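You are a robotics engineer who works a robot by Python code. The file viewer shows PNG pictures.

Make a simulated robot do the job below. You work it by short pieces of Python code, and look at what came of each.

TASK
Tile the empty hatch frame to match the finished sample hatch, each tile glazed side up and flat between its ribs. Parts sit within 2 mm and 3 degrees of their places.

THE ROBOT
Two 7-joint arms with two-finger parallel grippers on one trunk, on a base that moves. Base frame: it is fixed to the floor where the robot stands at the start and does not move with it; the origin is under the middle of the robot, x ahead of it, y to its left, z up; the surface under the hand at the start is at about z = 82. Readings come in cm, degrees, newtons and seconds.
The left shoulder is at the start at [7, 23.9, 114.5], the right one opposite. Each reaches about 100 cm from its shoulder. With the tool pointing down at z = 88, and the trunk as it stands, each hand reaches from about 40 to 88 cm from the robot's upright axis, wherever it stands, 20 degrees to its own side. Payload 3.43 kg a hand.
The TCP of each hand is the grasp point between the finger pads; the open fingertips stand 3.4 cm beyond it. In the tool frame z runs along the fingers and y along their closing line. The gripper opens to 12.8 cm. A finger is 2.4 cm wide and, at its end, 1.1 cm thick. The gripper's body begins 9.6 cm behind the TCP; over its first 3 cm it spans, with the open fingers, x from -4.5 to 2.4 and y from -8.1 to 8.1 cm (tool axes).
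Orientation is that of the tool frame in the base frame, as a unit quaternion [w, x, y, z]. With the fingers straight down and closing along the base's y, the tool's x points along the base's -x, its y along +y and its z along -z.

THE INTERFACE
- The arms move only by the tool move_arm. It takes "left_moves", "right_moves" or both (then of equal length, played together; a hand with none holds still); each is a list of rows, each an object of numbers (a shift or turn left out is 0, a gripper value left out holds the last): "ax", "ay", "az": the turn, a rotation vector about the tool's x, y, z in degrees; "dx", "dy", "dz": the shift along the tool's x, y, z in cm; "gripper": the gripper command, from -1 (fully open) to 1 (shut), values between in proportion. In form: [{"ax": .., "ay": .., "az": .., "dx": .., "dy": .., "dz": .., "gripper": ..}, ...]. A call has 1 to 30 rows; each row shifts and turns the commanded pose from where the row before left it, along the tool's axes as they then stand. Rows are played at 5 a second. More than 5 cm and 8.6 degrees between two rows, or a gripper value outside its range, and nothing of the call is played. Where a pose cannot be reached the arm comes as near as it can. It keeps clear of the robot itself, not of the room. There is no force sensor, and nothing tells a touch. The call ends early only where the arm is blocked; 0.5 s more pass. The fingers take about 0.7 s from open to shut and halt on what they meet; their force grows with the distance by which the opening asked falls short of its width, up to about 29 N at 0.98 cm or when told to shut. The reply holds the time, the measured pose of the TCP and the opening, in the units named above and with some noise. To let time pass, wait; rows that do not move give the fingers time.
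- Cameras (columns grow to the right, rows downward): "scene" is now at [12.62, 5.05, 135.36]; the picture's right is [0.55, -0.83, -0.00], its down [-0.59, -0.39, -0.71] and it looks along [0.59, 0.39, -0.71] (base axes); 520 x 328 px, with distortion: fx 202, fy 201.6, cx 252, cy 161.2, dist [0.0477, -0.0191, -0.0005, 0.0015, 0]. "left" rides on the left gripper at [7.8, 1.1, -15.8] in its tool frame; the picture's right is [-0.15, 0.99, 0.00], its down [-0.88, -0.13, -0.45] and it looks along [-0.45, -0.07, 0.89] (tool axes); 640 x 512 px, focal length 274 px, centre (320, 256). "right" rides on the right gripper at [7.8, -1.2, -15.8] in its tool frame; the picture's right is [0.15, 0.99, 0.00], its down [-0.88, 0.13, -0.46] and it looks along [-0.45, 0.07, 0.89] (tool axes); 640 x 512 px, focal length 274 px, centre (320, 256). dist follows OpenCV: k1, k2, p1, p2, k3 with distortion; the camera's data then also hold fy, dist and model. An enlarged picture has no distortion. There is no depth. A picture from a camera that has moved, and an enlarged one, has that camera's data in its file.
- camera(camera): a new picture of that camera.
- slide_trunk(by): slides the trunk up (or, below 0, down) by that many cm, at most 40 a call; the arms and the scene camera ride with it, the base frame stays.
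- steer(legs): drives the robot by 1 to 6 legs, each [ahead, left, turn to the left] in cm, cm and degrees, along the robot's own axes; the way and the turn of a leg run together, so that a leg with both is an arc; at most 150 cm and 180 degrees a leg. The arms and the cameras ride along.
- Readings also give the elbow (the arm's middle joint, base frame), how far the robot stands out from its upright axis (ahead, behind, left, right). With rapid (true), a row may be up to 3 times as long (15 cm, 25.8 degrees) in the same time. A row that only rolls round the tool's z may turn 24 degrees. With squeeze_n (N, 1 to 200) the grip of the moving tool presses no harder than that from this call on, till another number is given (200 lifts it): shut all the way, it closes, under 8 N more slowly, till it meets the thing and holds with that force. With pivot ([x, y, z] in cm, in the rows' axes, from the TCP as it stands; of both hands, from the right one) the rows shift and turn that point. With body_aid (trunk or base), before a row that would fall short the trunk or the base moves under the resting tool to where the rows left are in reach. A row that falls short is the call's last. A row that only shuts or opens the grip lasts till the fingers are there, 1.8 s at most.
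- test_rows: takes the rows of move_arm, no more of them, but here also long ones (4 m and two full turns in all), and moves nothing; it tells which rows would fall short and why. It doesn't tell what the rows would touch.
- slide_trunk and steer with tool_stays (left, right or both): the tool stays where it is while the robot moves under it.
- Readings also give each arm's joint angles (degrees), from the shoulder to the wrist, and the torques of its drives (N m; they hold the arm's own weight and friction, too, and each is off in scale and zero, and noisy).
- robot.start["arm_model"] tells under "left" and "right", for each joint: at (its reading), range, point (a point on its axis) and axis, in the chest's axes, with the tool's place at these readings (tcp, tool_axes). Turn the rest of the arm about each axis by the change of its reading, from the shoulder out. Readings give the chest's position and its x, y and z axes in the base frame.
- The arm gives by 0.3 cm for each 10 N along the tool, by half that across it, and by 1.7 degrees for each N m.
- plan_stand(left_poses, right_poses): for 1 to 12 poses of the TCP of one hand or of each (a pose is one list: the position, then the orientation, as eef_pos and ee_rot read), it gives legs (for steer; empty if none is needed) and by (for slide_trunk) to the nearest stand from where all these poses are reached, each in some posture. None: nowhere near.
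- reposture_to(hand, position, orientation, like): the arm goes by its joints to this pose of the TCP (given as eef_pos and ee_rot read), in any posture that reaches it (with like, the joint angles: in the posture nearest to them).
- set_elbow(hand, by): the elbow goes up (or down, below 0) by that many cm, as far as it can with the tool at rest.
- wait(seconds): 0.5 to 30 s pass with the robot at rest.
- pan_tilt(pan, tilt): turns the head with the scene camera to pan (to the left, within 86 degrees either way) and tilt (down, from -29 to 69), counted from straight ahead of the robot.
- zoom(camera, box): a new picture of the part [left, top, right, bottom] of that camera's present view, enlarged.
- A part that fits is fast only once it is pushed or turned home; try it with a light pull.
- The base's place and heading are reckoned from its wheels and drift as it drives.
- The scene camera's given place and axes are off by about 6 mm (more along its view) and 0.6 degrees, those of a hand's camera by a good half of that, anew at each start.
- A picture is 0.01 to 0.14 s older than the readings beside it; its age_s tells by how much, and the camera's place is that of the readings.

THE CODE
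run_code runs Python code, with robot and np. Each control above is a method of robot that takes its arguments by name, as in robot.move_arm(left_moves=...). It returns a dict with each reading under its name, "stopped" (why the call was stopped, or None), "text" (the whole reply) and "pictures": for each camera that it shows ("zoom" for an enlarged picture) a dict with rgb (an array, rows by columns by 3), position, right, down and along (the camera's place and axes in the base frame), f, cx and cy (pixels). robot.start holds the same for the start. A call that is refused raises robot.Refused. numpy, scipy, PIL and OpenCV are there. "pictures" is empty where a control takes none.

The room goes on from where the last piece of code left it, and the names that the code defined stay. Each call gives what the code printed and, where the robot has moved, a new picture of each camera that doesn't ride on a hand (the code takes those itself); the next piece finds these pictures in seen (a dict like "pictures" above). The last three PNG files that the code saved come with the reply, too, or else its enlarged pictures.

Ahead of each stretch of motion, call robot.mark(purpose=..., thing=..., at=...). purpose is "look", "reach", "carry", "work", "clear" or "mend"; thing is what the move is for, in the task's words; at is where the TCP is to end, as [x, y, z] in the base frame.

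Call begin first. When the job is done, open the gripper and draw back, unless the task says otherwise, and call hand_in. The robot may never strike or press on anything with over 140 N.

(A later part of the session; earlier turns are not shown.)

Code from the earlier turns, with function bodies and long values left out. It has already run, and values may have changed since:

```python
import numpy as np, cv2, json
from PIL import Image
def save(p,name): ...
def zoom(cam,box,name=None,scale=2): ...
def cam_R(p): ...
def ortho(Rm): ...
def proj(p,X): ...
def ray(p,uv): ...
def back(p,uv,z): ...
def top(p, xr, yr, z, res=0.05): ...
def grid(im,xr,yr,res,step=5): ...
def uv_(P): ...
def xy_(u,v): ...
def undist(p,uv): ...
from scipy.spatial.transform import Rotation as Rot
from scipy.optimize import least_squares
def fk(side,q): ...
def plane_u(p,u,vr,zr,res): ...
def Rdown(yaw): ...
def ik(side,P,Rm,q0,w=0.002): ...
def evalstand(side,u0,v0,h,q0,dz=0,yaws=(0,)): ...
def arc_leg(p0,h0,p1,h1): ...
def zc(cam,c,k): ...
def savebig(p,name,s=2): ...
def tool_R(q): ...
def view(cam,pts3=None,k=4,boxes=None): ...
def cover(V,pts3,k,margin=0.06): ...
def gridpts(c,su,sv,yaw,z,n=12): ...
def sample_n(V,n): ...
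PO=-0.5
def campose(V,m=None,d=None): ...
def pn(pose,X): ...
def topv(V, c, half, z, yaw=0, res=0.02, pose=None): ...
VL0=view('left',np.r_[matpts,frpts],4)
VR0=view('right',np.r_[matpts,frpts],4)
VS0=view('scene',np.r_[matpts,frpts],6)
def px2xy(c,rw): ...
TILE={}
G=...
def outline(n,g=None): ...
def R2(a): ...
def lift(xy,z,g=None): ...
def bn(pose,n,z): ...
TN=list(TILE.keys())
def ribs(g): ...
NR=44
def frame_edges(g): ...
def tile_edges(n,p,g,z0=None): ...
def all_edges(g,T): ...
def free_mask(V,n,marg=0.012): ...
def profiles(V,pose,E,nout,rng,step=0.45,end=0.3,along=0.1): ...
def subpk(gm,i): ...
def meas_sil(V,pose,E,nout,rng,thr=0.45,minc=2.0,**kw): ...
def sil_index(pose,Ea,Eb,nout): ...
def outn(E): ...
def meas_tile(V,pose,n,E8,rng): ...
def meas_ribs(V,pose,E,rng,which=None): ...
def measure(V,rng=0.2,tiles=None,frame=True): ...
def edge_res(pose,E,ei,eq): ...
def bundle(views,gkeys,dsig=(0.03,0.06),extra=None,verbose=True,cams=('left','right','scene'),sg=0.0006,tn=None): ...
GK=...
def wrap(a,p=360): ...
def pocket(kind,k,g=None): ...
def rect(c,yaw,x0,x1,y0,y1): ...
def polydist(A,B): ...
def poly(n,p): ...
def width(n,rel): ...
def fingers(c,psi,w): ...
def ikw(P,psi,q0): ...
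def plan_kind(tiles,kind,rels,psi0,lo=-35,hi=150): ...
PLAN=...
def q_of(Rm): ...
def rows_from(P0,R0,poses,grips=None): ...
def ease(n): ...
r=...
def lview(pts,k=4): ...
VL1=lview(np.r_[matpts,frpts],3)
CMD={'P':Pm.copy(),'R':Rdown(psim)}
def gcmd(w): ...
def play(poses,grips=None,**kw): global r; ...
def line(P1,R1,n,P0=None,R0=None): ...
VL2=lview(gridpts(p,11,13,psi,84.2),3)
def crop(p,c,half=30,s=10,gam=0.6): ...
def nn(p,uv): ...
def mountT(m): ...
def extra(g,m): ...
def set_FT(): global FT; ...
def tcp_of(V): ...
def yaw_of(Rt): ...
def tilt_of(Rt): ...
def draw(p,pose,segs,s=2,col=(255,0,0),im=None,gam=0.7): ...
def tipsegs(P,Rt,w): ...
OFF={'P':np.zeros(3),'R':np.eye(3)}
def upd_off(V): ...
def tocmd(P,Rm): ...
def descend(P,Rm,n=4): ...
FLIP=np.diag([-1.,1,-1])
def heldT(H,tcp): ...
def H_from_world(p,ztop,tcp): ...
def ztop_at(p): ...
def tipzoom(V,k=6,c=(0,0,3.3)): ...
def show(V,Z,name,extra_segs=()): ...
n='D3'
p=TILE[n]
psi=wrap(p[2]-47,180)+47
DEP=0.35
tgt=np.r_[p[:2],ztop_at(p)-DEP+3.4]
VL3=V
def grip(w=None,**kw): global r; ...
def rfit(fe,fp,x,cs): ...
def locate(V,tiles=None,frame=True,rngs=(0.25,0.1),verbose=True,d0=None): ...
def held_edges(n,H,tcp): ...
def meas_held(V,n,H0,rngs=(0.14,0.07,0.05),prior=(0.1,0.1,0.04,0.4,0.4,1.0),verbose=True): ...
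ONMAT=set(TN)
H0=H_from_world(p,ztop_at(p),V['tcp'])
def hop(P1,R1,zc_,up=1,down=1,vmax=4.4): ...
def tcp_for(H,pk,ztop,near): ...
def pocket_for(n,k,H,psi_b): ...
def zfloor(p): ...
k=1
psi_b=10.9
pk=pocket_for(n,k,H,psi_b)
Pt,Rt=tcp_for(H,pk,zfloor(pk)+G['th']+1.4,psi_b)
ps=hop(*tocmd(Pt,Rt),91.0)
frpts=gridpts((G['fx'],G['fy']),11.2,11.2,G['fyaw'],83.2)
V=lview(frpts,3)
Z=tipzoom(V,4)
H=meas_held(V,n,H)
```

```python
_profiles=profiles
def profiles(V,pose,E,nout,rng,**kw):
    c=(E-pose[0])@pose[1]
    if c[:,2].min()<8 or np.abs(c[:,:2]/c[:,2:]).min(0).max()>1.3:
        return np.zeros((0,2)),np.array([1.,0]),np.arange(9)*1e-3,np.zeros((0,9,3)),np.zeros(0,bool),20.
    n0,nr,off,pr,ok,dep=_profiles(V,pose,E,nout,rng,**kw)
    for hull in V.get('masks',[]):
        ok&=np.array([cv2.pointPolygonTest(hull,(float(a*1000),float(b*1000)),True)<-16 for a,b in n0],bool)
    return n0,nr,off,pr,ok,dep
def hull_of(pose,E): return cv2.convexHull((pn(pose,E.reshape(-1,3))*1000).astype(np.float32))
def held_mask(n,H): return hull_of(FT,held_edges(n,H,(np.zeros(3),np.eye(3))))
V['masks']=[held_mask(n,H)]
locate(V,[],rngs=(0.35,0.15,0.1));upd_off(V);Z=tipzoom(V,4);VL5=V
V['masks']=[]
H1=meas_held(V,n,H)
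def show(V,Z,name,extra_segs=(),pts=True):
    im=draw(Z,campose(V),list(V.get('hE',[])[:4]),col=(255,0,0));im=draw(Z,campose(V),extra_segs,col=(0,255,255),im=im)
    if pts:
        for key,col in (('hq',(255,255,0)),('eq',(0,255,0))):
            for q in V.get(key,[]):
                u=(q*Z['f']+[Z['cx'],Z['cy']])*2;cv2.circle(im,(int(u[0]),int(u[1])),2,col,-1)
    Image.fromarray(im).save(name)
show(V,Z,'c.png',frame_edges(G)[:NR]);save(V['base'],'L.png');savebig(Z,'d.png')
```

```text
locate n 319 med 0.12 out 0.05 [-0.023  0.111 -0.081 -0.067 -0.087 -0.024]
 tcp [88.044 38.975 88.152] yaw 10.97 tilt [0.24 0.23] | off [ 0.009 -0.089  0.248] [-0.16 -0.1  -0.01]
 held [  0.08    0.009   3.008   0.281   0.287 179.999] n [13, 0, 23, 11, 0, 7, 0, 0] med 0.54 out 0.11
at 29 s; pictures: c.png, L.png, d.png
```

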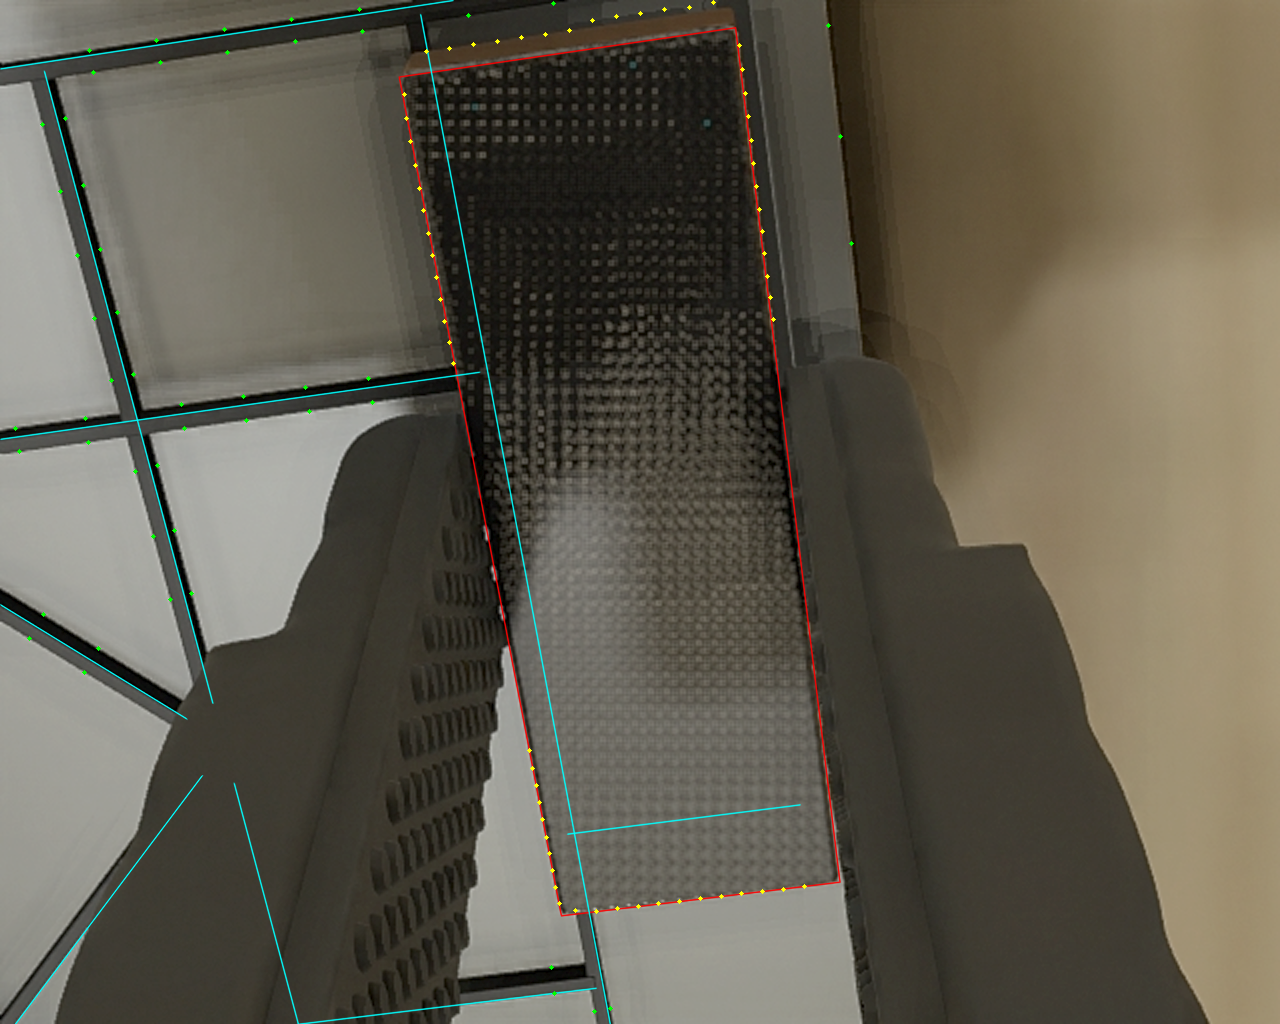

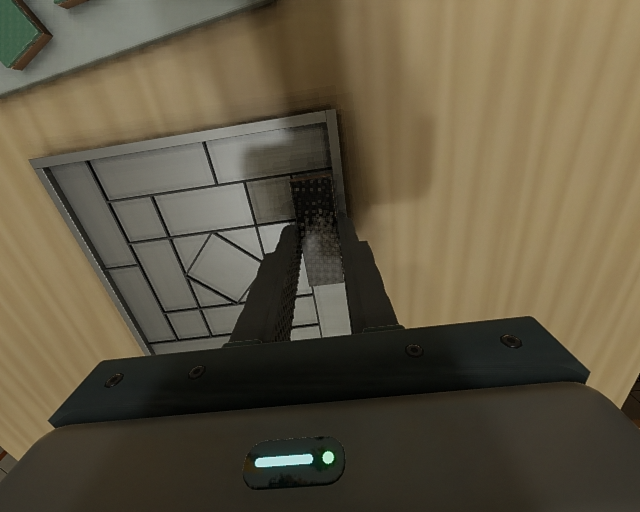

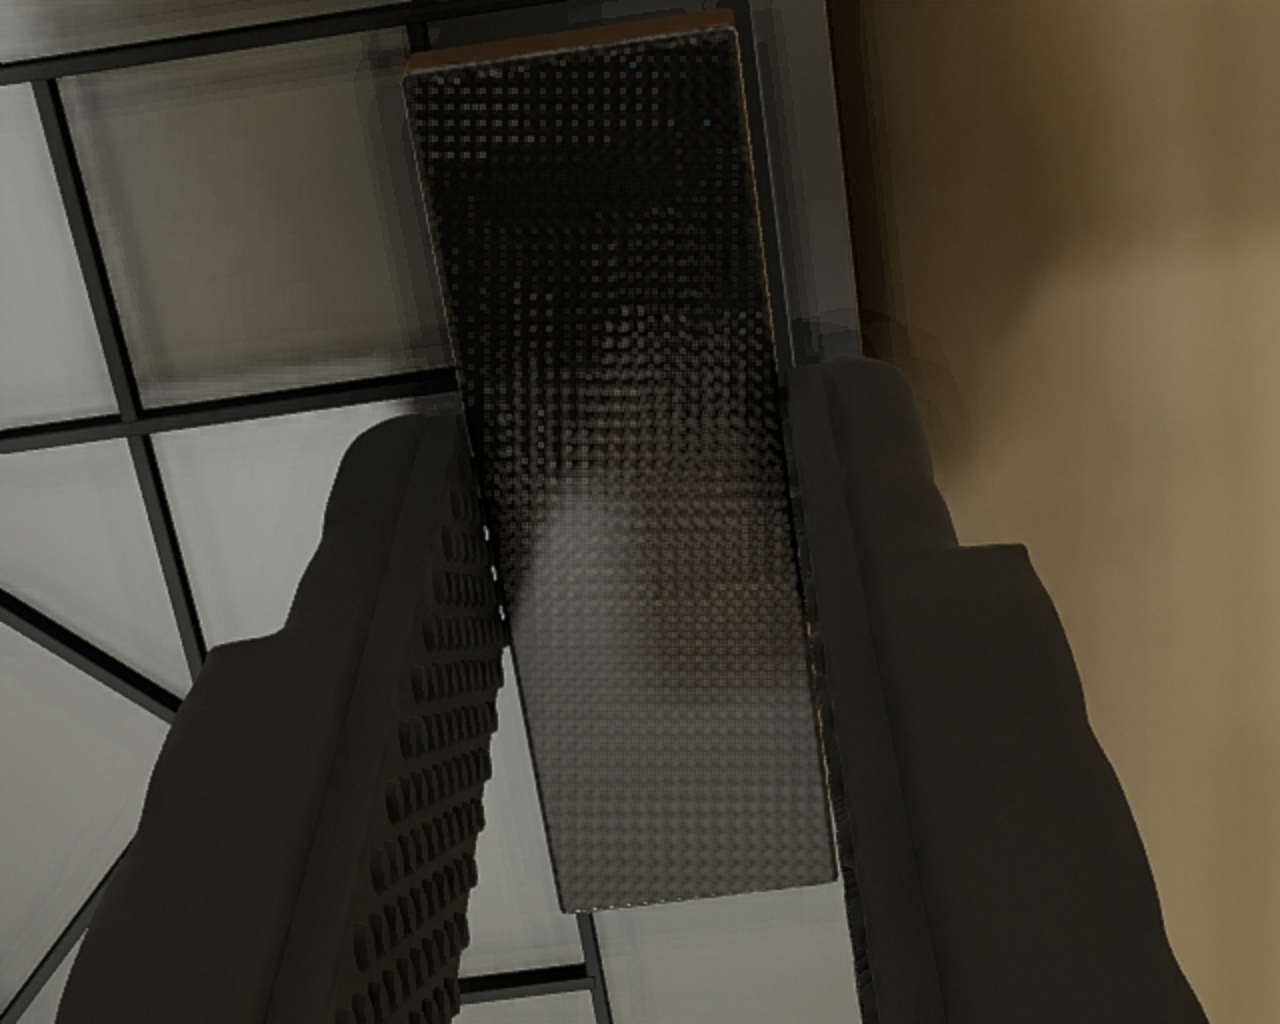

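```python
def pick_pic(V,lo,hi):
    """best single picture that holds the normalised box"""
    best=None
    for p in V['zooms']:
        Hh,Ww=p['rgb'].shape[:2]
        a=lo*p['f']+[p['cx'],p['cy']];b=hi*p['f']+[p['cx'],p['cy']]
        if a.min()>2.5 and b[0]<Ww-2.5 and b[1]<Hh-2.5 and (best is None or p['f']>best['f']): best=p
    return best
def profiles(V,pose,E,nout,rng,step=0.45,end=0.3,along=0.1):
    c=(E-pose[0])@pose[1]
    if c[:,2].min()<8 or np.abs(c[:,:2]/c[:,2:]).min(0).max()>1.3 or not V['zooms']:
        return np.zeros((0,2)),np.array([1.,0]),np.arange(9)*1e-3,np.zeros((0,9,3)),np.zeros(0,bool),20.
    Ln=np.linalg.norm(E[1]-E[0]);k=max(2,int((Ln-2*end)/step)+1)
    t=np.linspace(end/Ln,1-end/Ln,k);P=E[0]+t[:,None]*(E[1]-E[0])
    n0=pn(pose,P);tg=pn(pose,E[1])-pn(pose,E[0]);tg/=np.linalg.norm(tg);nr=np.array([tg[1],-tg[0]])
    if nr@(pn(pose,P[k//2]+0.1*nout)-n0[k//2])<0: nr=-nr
    dep=((P-pose[0])@pose[1])[:,2].mean()
    st=0.5/1100;off=np.arange(-int(rng/dep/st)-4,int(rng/dep/st)+5)*st
    al=np.linspace(-along,along,7)/dep
    pts=n0[:,None,None]+off[None,:,None,None]*nr+al[None,None,:,None]*tg
    ok=free_mask(V,n0)
    for hull in V.get('masks',[]):
        ok&=np.array([cv2.pointPolygonTest(hull,(float(a*1000),float(b*1000)),True)<-12 for a,b in n0],bool)
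    pr=np.zeros((k,len(off),3))
    for j in np.where(ok)[0]:
        p=pick_pic(V,pts[j].min((0,1)),pts[j].max((0,1)))
        if p is None: ok[j]=False;continue
        if 'fl' not in p: p['fl']=np.asarray(p['rgb'],np.float32)
        u=(pts[j]*p['f']+[p['cx']+PO,p['cy']+PO]).astype(np.float32)
        pr[j]=cv2.remap(p['fl'],u[...,0].copy(),u[...,1].copy(),cv2.INTER_CUBIC).mean(1)
    return n0,nr,off,pr,ok,dep
V['masks']=[held_mask(n,H)];measure(V,0.1,[])
for W in (VL0,VR0,VS0,VL1,VL2,VL3): measure(W,0.1)
VIEWS=[VL0,VR0,VS0,VL1,VL2,VL3,VL5]
bundle(VIEWS,GK,dsig=(0.07,0.07),extra=extra);set_FT();upd_off(V)
V['masks']=[]
def held_zoom(V,n):
    return tipzoom(V,3.6 if n[0] in 'YD' else (3.8 if n[0]=='G' else 6),(0.35,0,3.3) if n[0] in 'YD' else (0,0,3.3))
Z=held_zoom(V,n);H=meas_held(V,n,H)
def report(V,n,H,pk):
    Rh,ph=heldT(H,V['tcp']);c=ph+Rh@[0,0,-G['th']];e=R2(-pk[2])@(c[:2]-pk[:2]);ey=wrap(np.degrees(np.arctan2(Rh[1,0],Rh[0,0]))-pk[2])
    print(' tile-pocket: along %.3f across %.3f yaw %.2f | bottom over floor %.3f tilt %s | tips over floor %.3f'%(e[0],e[1],ey,c[2]-zfloor(pk),np.degrees(Rh[:2,2]).round(2),V['tcp'][0][2]-3.4-zfloor(pk)))
    return np.r_[e,ey,c[2]-zfloor(pk)]
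pk=pocket_for(n,k,H,psi_b);report(V,n,H,pk)
Pt,Rt=tcp_for(H,pk,zfloor(pk)+G['th']+0.45,psi_b)
play(descend(Pt,Rt,3))
def look_frame(n,H,k=3):
    V=lview(frpts,k);V['masks']=[held_mask(n,H)]+[hull_of(campose(V),tile_edges(m,q,G,G['fz'])) for m,q in PLACED.items()]
    locate(V,[],rngs=(0.25,0.1));upd_off(V);V['masks']=[];V['Z']=held_zoom(V,n);return V
PLACED={}
V=look_frame(n,H);H=meas_held(V,n,H);report(V,n,H,pk);show(V,V['Z'],'c.png',frame_edges(G)[:NR])
```

```text
zmat=83.109(0.077) th=0.926(0.007) YL=8.545(0.018) YW=2.857(0.007) GL=7.050(0.016) GW=3.245(0.008) NL=3.257(0.008) RL=4.888(0.013) TH=2.202(0.008) fx=92.434(0.081) fy=30.964(0.060) fyaw=11.142(0.062) fz=82.722(0.078) h1=3.692(0.008) h2=7.281(0.015) s=1.595(0.007) h4=11.061(0.023) rw=0.157(0.004) rh=0.298(0.009) rimh=0.571(0.011) dh=3.694(0.010) tx=0.000(0.001) ty=0.000(0.001) ztab=81.993(0.080)
left [ 0.137 -0.292 -0.055 -0.115 -0.119 -0.381]
right [-0.072  0.499  0.408 -0.239  0.376 -0.065]
scene [ 0.559 -0.462 -0.674 -0.019  0.8    0.181]
left 1021 med mrad 0.11 out 0.02 [-0.053  0.069  0.026 -0.015  0.024 -0.015]
right 1094 med mrad 0.10 out 0.01 [-0.003  0.02   0.016 -0.01   0.015 -0.003]
scene 1176 med mrad 0.10 out 0.00 [ 0.008 -0.006 -0.004 -0.     0.011  0.002]
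left 774 med mrad 0.19 out 0.05 [-0.019 -0.037  0.046  0.02   0.038  0.052]
left 514 med mrad 0.13 out 0.06 [ 0.043 -0.02  -0.044  0.051  0.025 -0.016]
left 282 med mrad 0.20 out 0.08 [ 0.002 -0.109  0.036 -0.015 -0.065  0.03 ]
left 321 med mrad 0.12 out 0.00 [-0.015  0.067 -0.077 -0.037 -0.05  -0.04 ]
 tcp [88.009 38.999 88.126] yaw 11.01 tilt [0.26 0.26] | off [-0.026 -0.065  0.222] [-0.14 -0.07  0.03]
 held [  0.081   0.012   3.003   0.248   0.251 179.971] n [13, 0, 23, 11, 0, 11, 0, 0] med 0.14 out 0.05
 tile-pocket: along 0.045 across 0.109 yaw -0.16 | bottom over floor 1.471 tilt [0.46 0.03] | tips over floor 2.000
t 29.7 rows 3 stopped None cmd [88.03 39.18 86.88] err [-0.07 -0.03  0.07] [ 0.05 -0.05 -0.24] open 2.83 q [ 78  33 -78  89  80 -95 -11]
 locate n 286 med 0.12 out 0.02 [ 0.04   0.033 -0.128 -0.033 -0.032 -0.015]
 tcp [87.995 39.15  87.058] yaw 10.98 tilt [ 0.27 -0.18] | off [-0.032 -0.027  0.174] [-0.17 -0.05 -0.16]
 held [  0.189  -0.025   2.91    0.362  -0.309 179.047] n [6, 0, 19, 10, 0, 8, 0, 0] med 0.78 out 0.31
 tile-pocket: along 0.099 across 0.002 yaw -1.11 | bottom over floor 0.496 tilt [-0.56  0.03] | tips over floor 0.932
at 30 s; pictures: scene, c.png
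```

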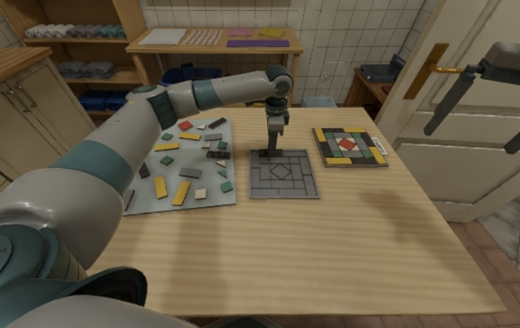

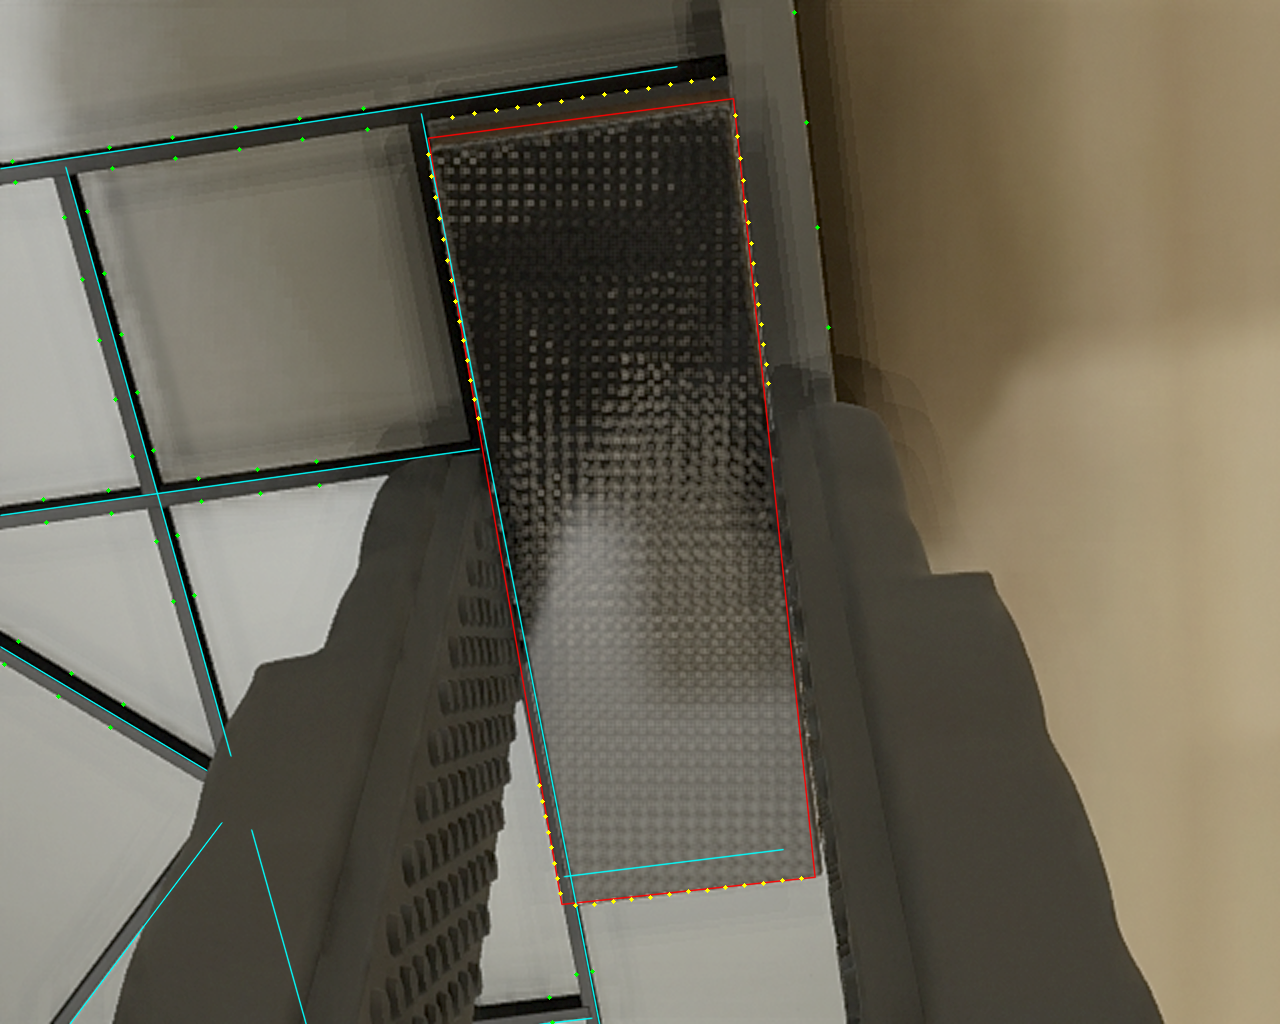

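```python
H=np.array([0.081,0.012,3.003,0.248,0.251,179.971])
report(V,n,H,pk)
Pt,Rt=tcp_for(H,pk,zfloor(pk)+G['th']+0.09,psi_b)
Pc,Rc=tocmd(Pt,Rt);print(Pc-CMD['P'])
play(descend(Pt,Rt,2))
V=look_frame(n,H);report(V,n,H,pk);V['hE']=held_edges(n,H,V['tcp']);show(V,V['Z'],'c.png',[],False)
```

```text
tile-pocket: along -0.000 across -0.037 yaw -0.19 | bottom over floor 0.403 tilt [0.02 0.03] | tips over floor 0.932
[ 0.00591071 -0.0381006  -0.31272219]
t 30.7 rows 2 stopped None cmd [88.03 39.14 86.57] err [-0.05 -0.04 -0.01] [-0.09 -0.05  0.14] open 2.83 q [ 78  33 -78  89  80 -95 -11]
 locate n 282 med 0.11 out 0.01 [-0.083  0.103 -0.021 -0.052 -0.089  0.016]
 tcp [88.045 39.122 86.712] yaw 11.50 tilt [ 0.22 -0.17] | off [ 0.012 -0.018  0.141] [-0.24 -0.03  0.17]
 tile-pocket: along -0.042 across 0.004 yaw 0.33 | bottom over floor 0.057 tilt [0.03 0.07] | tips over floor 0.586
at 31 s; pictures: scene, c.png
```

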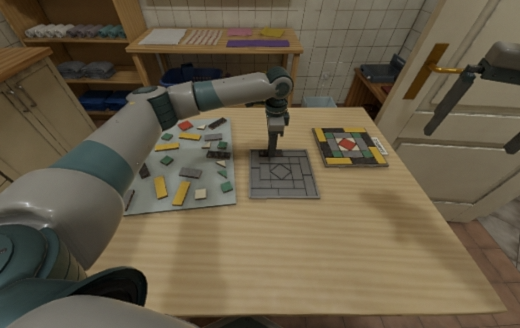

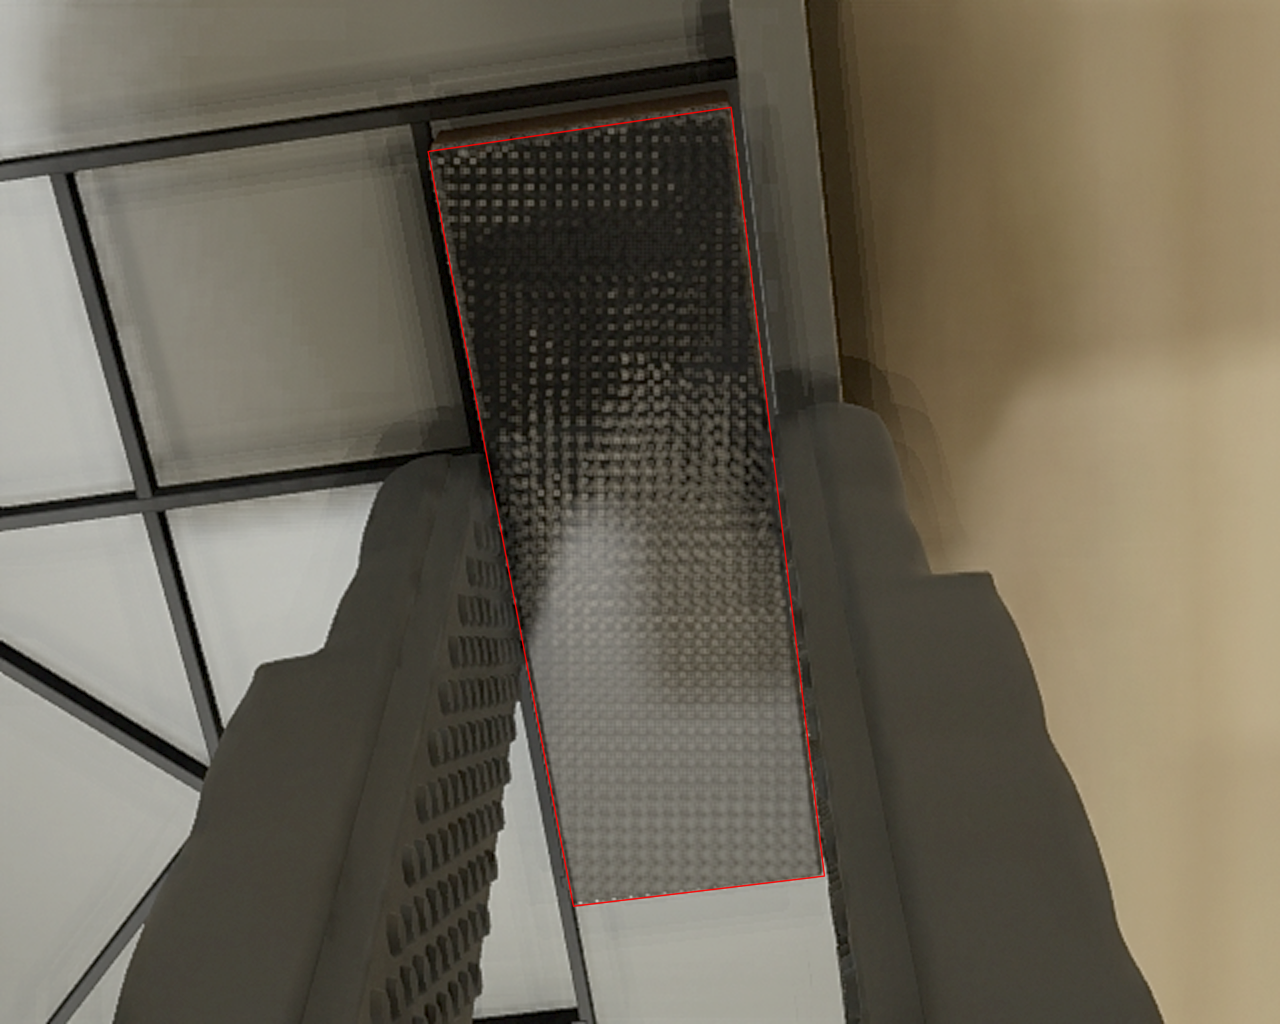

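```python
WORD={'D':'dark border tile','Y':'yellow border tile','T':'cream triangle tile','R':'red centre tile','G':'grey tile','N':'green square tile'}
def fl(v): return [float(round(a,2)) for a in v]
robot.mark(purpose='clear',thing=WORD[n[0]],at=fl(V['tcp'][0]))
grip(3.75)
Vr=look_frame(n,H);Vr['hE']=tile_edges(n,pk,G,G['fz']);show(Vr,Vr['Z'],'c.png',[],False)
PLACED[n]=pk.copy()
def to_hover(n,psi_a,h=1.0,marg=0.9):
    p=TILE[n];rel=round((psi_a-p[2])/90)*90;psi=p[2]+rel;w=width(n,rel)+marg
    tgt=np.r_[p[:2],ztop_at(p)+3.4+h]
    robot.mark(purpose='reach',thing=WORD[n[0]],at=fl(tgt-[0,0,h+0.35]))
    ps=hop(tgt-np.array([0.05,0,0.15]),Rdown(psi),90.8)
    play(ps,[None]+[gcmd(w)]*(len(ps)-1) if abs(w-r['left_opening'])>0.3 else None)
    V=lview(gridpts(p,8,10,psi,84),3);locate(V,ONMAT,frame=True if not PLACED else False);upd_off(V)
    return V,psi
n,k,psi_a,psi_b=PLAN[1]
V,psi=to_hover(n,psi_a);Z=held_zoom(V,n);V['hE']=tile_edges(n,TILE[n],G);show(V,Z,'d.png',tipsegs(*V['tcp'],r['left_opening']))
def scene_frame(name='e.png'):
    Z=robot.zoom(camera='scene',box=[238,140,330,204])['pictures']['zoom'];savebig(Z,name);return Z
scene_frame();
```

```text
t 31.2 grip open 3.72 stopped None
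 locate n 276 med 0.11 out 0.01 [-0.091  0.107 -0.018 -0.053 -0.081  0.005]
 tcp [88.022 39.102 86.716] yaw 11.51 tilt [ 0.17 -0.14] | off [-0.01  -0.038  0.146] [-0.29  0.    0.17]
t 33.6 rows 10 stopped None cmd [68.97 33.77 88.29] err [-0.02  0.03 -0.02] [-0.23 -0.01  0.05] open 3.72 q [ 77  58 -76 107  84 -95 -25]
 locate n 237 med 0.33 out 0.07 [-0.013 -0.009 -0.116 -0.029  0.054  0.031]
 tcp [68.923 33.735 88.436] yaw 4.27 tilt [-0.24  0.12] | off [-0.048 -0.034  0.151] [-0.24  0.12  0.09]
at 34 s; pictures: scene, c.png, d.png, e.png
```

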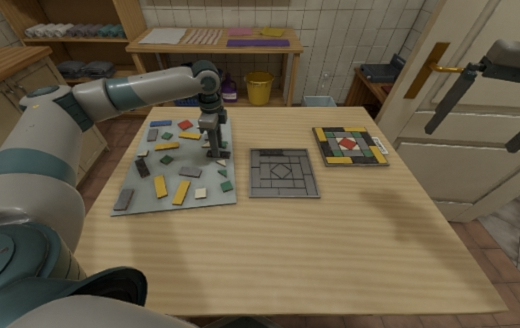

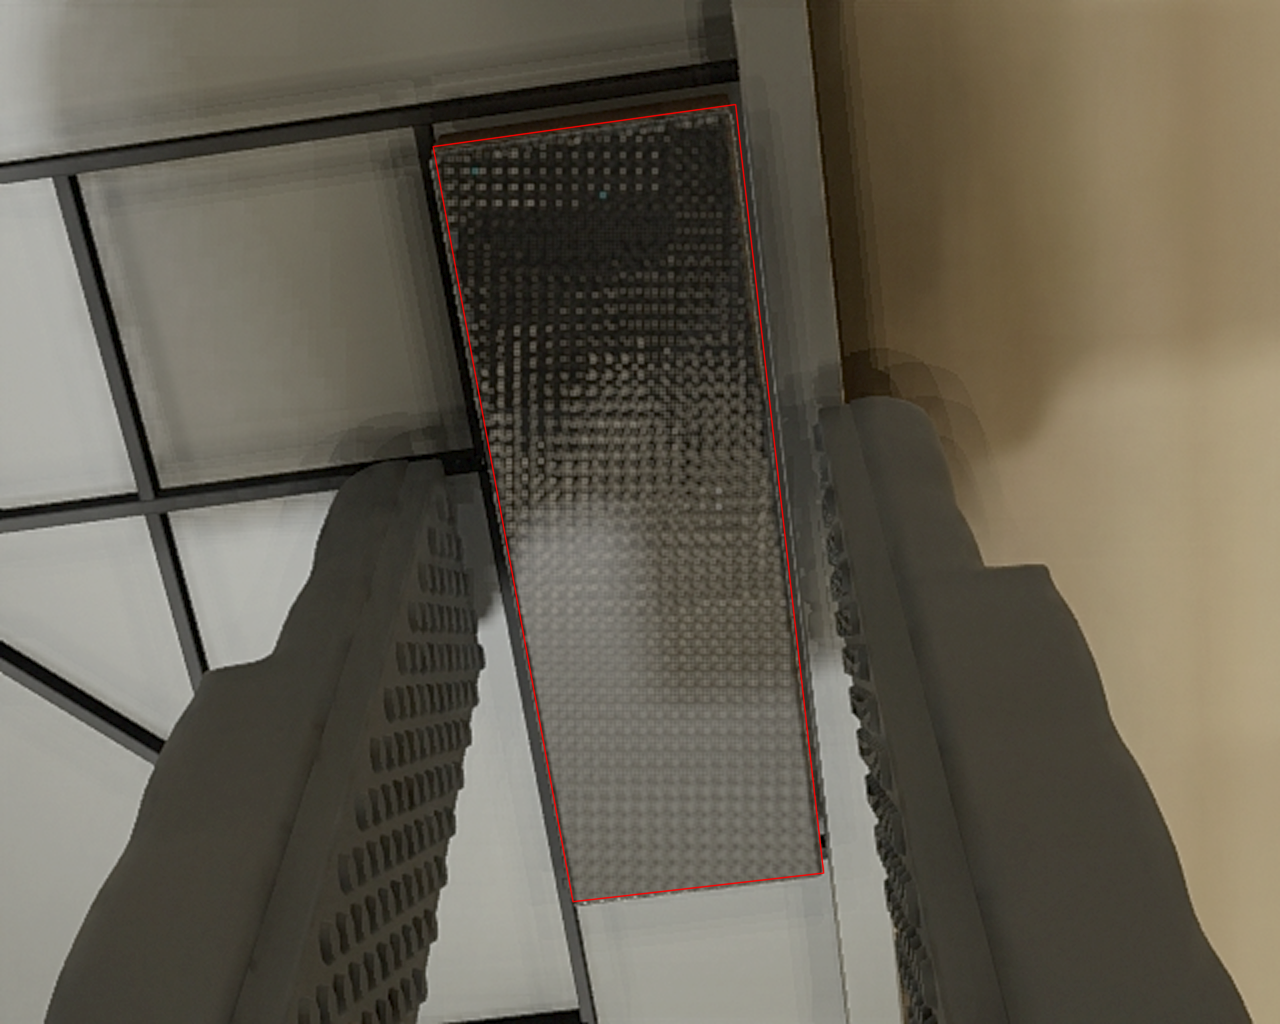

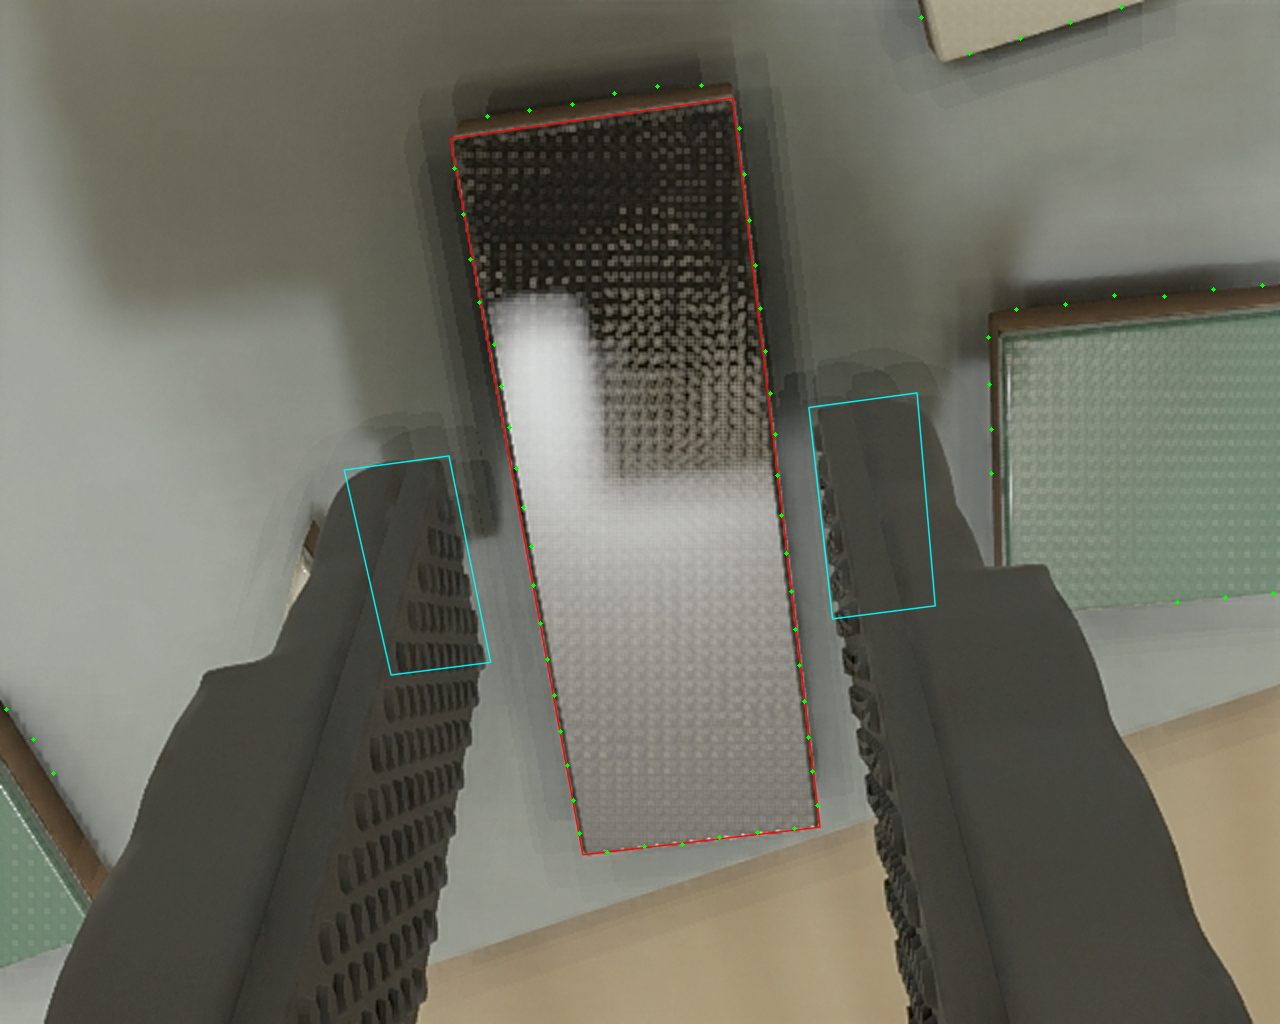

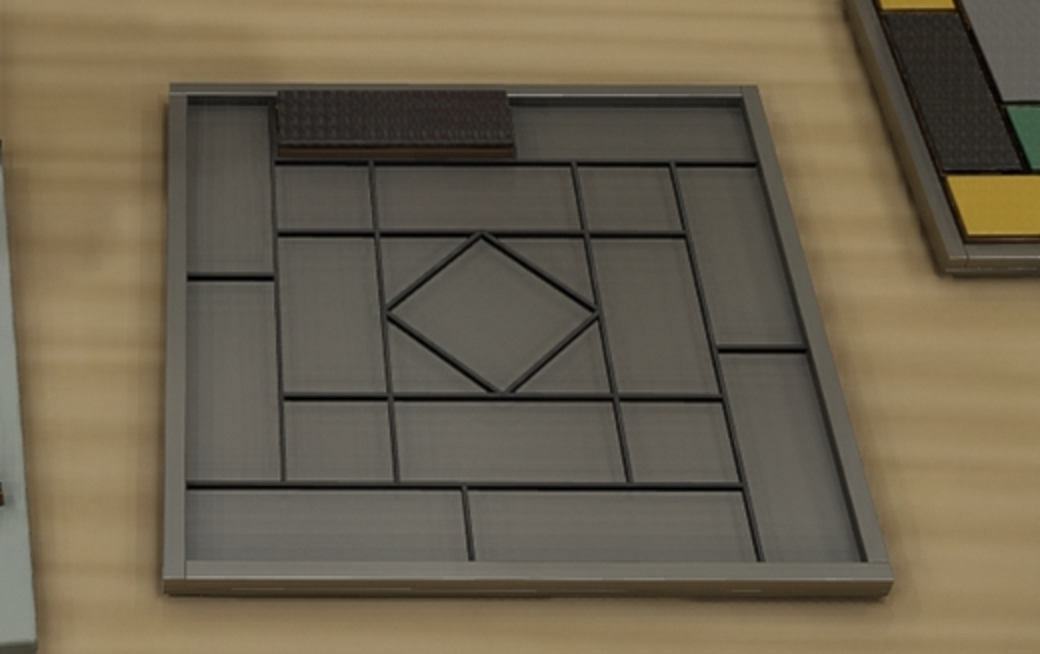

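```python
OFFLOG=[]
def grasp_here(n,psi,dep=0.35,N=10,rows=3):
    p=TILE[n];tgt=np.r_[p[:2],ztop_at(p)-dep+3.4]
    if rows: play(descend(tgt,Rdown(psi),rows))
    grip(None,squeeze_n=N);ONMAT.discard(n)
    V=lview(gridpts(p,8,10,psi,84),3);locate(V,ONMAT,frame=False);upd_off(V);V['Z']=held_zoom(V,n);OFFLOG.append((CMD['P'].copy(),yaw_of(CMD['R']),OFF['P'].copy(),OFF['R'].copy()))
    H0=H_from_world(p,ztop_at(p),V['tcp']);print(' before closing',H0.round(3))
    H0[1]=0
    if n[0] in 'YDT': H0[5]=round(H0[5]/90)*90
    H=meas_held(V,n,H0);show(V,V['Z'],'c.png')
    return V,H
def carry(n,k,H,psi_b,hov=1.4):
    pk=pocket_for(n,k,H,psi_b)
    Pt,Rt=tcp_for(H,pk,zfloor(pk)+G['th']+hov,psi_b)
    robot.mark(purpose='carry',thing=WORD[n[0]],at=fl(Pt-[0,0,hov-0.1]))
    OFF['P']=np.array([-0.01,-0.04,0.17]);OFF['R']=Rot.from_rotvec(np.radians([-0.18,-0.04,0])).as_matrix()
    play(hop(*tocmd(Pt,Rt),90.8))
    V=look_frame(n,H);H2=meas_held(V,n,H,rngs=(0.06,0.05),prior=(0.05,0.03,0.04,0.3,0.3,0.4));show(V,V['Z'],'d.png')
    report(V,n,H,pk);report(V,n,H2,pk)
    return V,H2,pk
Vg,Hg=grasp_here(n,psi)
V,H,pk=carry(n,k,Hg,psi_b)
```

```text
t 35.2 rows 3 stopped None cmd [69.07 33.8  86.94] err [ 0.05 -0.07  0.  ] [-0.12 -0.11  0.25] open 3.72 q [ 76  58 -76 107  83 -93 -25]
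t 36.1 grip open 2.85 stopped None
 locate n 186 med 0.30 out 0.07 [-0.107 -0.011 -0.114 -0.007 -0.042  0.017]
 tcp [69.096 33.856 87.126] yaw 4.31 tilt [-0.05 -0.21] | off [0.028 0.053 0.191] [-0.29 -0.09  0.2 ]
 before closing [  0.093  -0.077   3.09   -0.07    0.206 179.88 ]
 held [  0.138   0.016   3.024   0.05    0.157 180.239] n [14, 0, 23, 11, 0, 9, 0, 0] med 0.51 out 0.08
t 39.3 rows 12 stopped None cmd [97.08 22.85 87.9 ] err [ 0.11  0.1  -0.04] [-0.24 -0.12  0.12] open 2.84 q [ 78  25 -80 112  82 -99  19]
 locate n 361 med 0.09 out 0.01 [-0.022  0.013 -0.106  0.021  0.076 -0.009]
 tcp [97.184 22.89  88.113] yaw 10.98 tilt [ 0.02 -0.16] | off [0.105 0.039 0.211] [-0.24 -0.06  0.08]
 held [  0.106   0.018   3.034   0.09    0.415 180.095] n [13, 0, 13, 12, 0, 10, 0, 0] med 0.16 out 0.21
 tile-pocket: along -0.128 across -0.051 yaw 0.08 | bottom over floor 1.441 tilt [-0.02  0.06] | tips over floor 1.991
 tile-pocket: along -0.157 across -0.051 yaw -0.06 | bottom over floor 1.431 tilt [0.23 0.15] | tips over floor 1.991
at 39 s; pictures: scene, c.png, d.png
```

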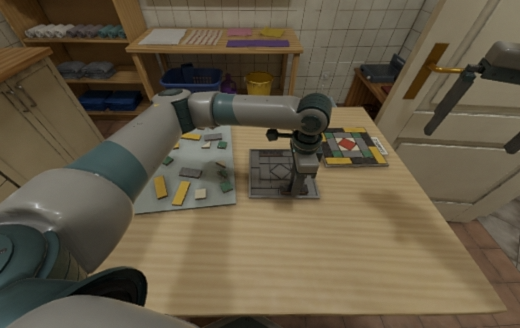

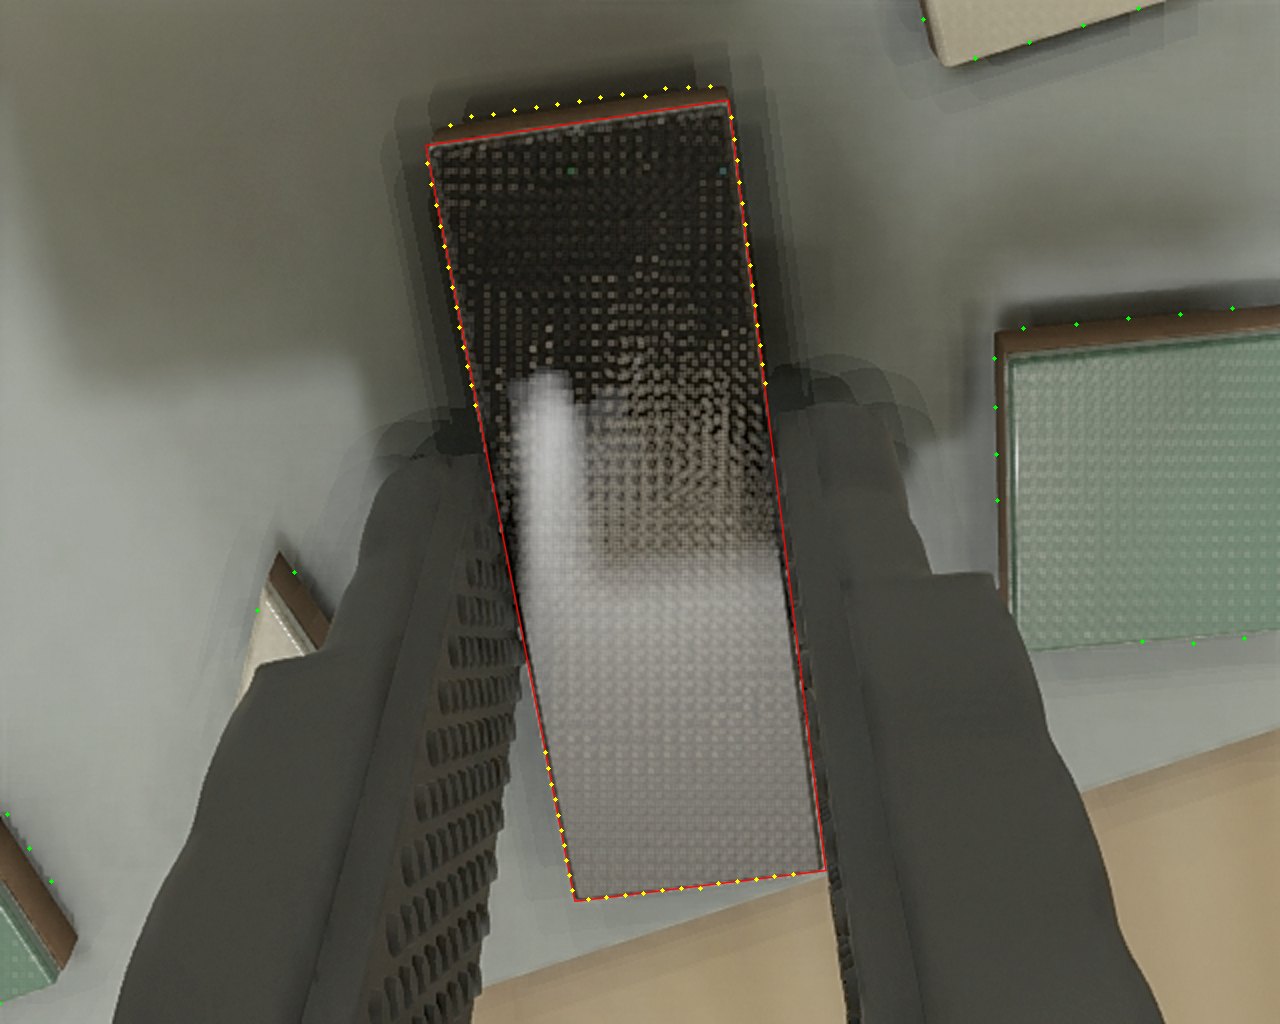

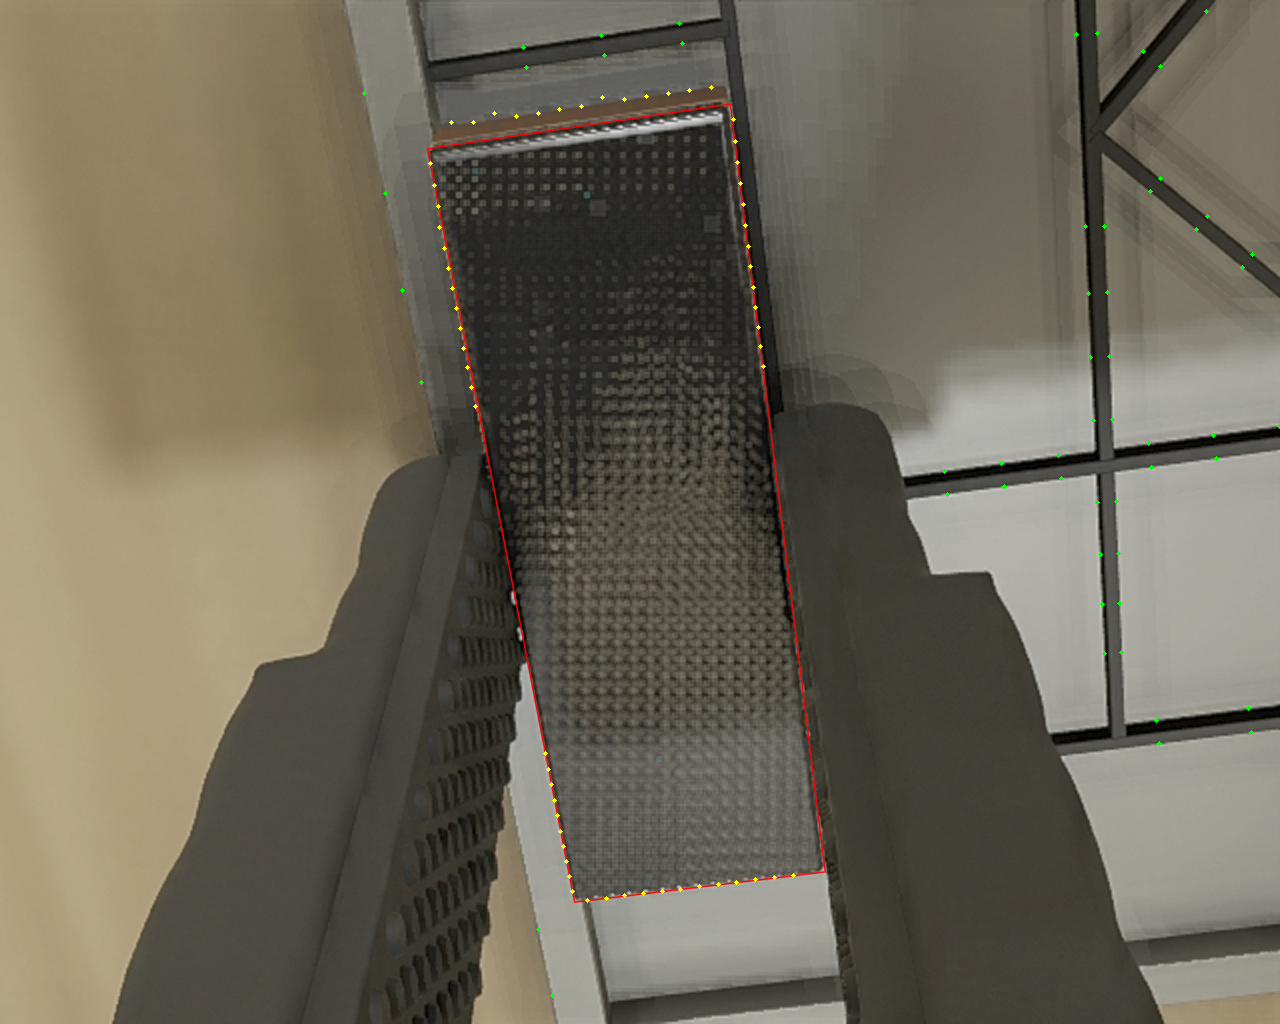

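```python
def lower(n,H,pk,h,rows=3,gain=1.0):
    Pt,Rt=tcp_for(H,pk,zfloor(pk)+G['th']+h,0)
    Pc,Rc=tocmd(Pt,Rt)
    Pc[:2]=CMD['P'][:2]+(Pc[:2]-CMD['P'][:2])*gain
    Rc=Rot.from_rotvec(Rot.from_matrix(Rc@CMD['R'].T).as_rotvec()*gain).as_matrix()@CMD['R']
    print(' step',(Pc-CMD['P']).round(3),np.degrees(Rot.from_matrix(Rc@CMD['R'].T).as_rotvec()).round(2))
    play(descend(Pc+OFF['P'],OFF['R']@Rc,rows))
    V=look_frame(n,H);e=report(V,n,H,pk);V['hE']=held_edges(n,H,V['tcp']);show(V,V['Z'],'d.png',[],False)
    return V,e
H=(H+Hg)/2
V,e=lower(n,H,pk,0.45,3,0.8)
```

```text
step [-0.11  -0.068 -0.986] [ 0.09 -0.08 -0.01]
t 40.3 rows 3 stopped None cmd [96.97 22.78 86.92] err [ 0.01 -0.05  0.03] [-0.33  0.07  0.13] open 2.84 q [ 77  26 -80 112  81 -98  19]
 locate n 350 med 0.11 out 0.01 [-0.034 -0.126 -0.092 -0.009  0.024  0.086]
 tcp [96.949 22.783 87.123] yaw 10.99 tilt [-0.02 -0.13] | off [-0.021 -0.     0.206] [-0.37  0.06  0.1 ]
 tile-pocket: along 0.112 across 0.011 yaw 0.02 | bottom over floor 0.446 tilt [0.14 0.15] | tips over floor 1.001
at 40 s; pictures: scene, d.png
```

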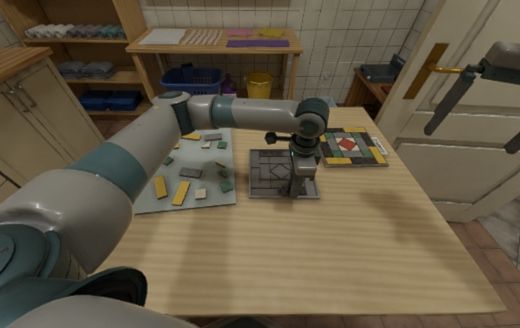

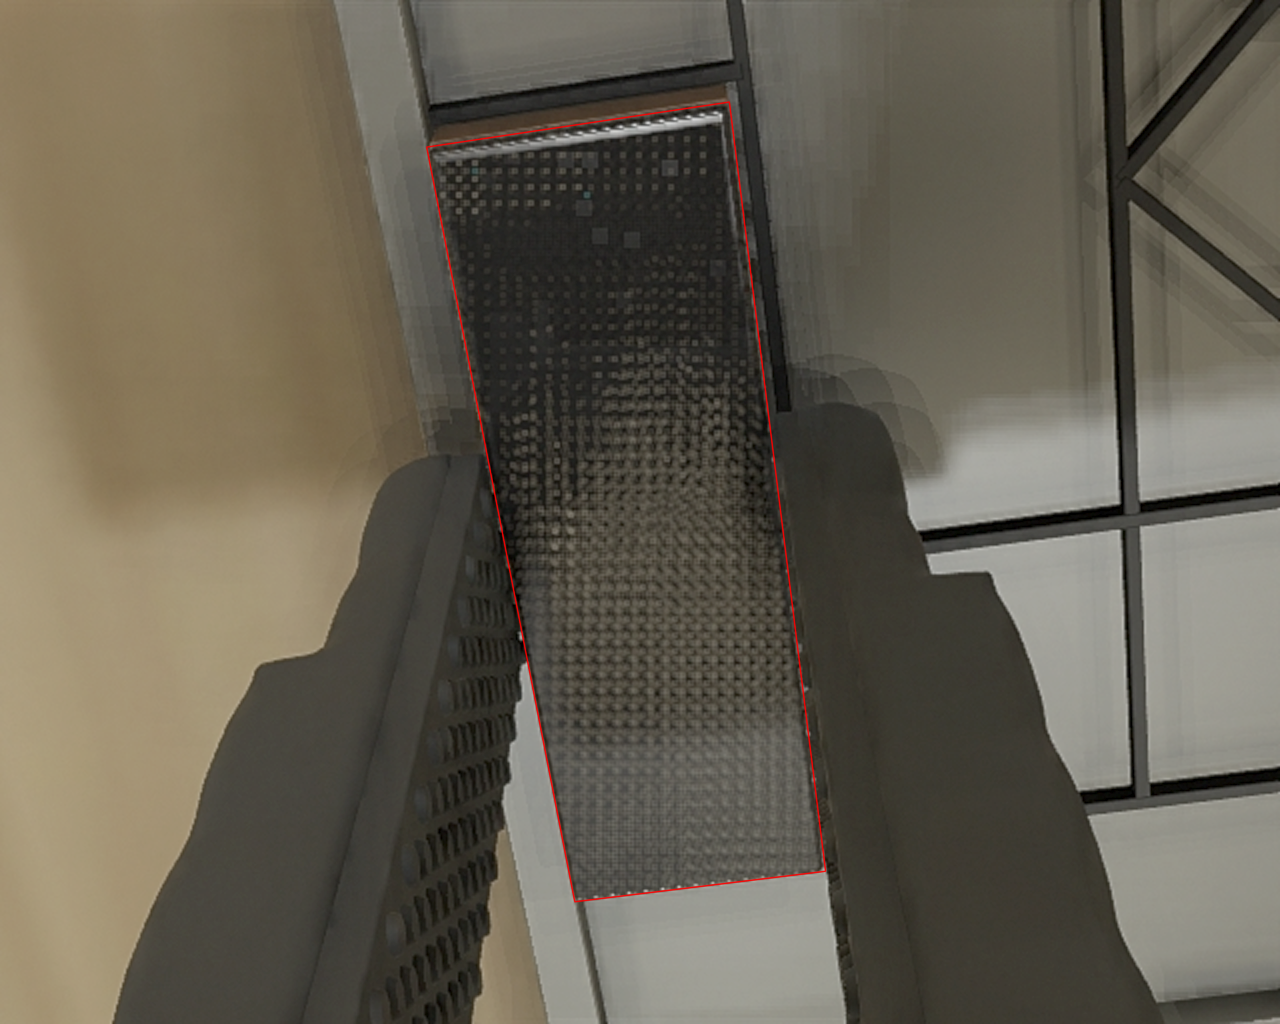

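```python
V,e=lower(n,H,pk,0.09,3,0.65)
```

```text
step [ 0.064  0.015 -0.355] [ 0.1  -0.09 -0.01]
t 41.1 rows 3 stopped None cmd [97.03 22.8  86.56] err [-0.07 -0.01  0.06] [-0.43  0.16  0.14] open 2.84 q [ 77  25 -80 112  80 -98  19]
 locate n 345 med 0.10 out 0.03 [ 0.007  0.055 -0.067  0.043  0.055  0.04 ]
 tcp [97.006 22.792 86.776] yaw 10.97 tilt [-0.01 -0.15] | off [-0.027 -0.006  0.215] [-0.45  0.12  0.09]
 tile-pocket: along 0.052 across 0.013 yaw -0.00 | bottom over floor 0.099 tilt [0.11 0.14] | tips over floor 0.655
at 41 s; pictures: scene, d.png
```

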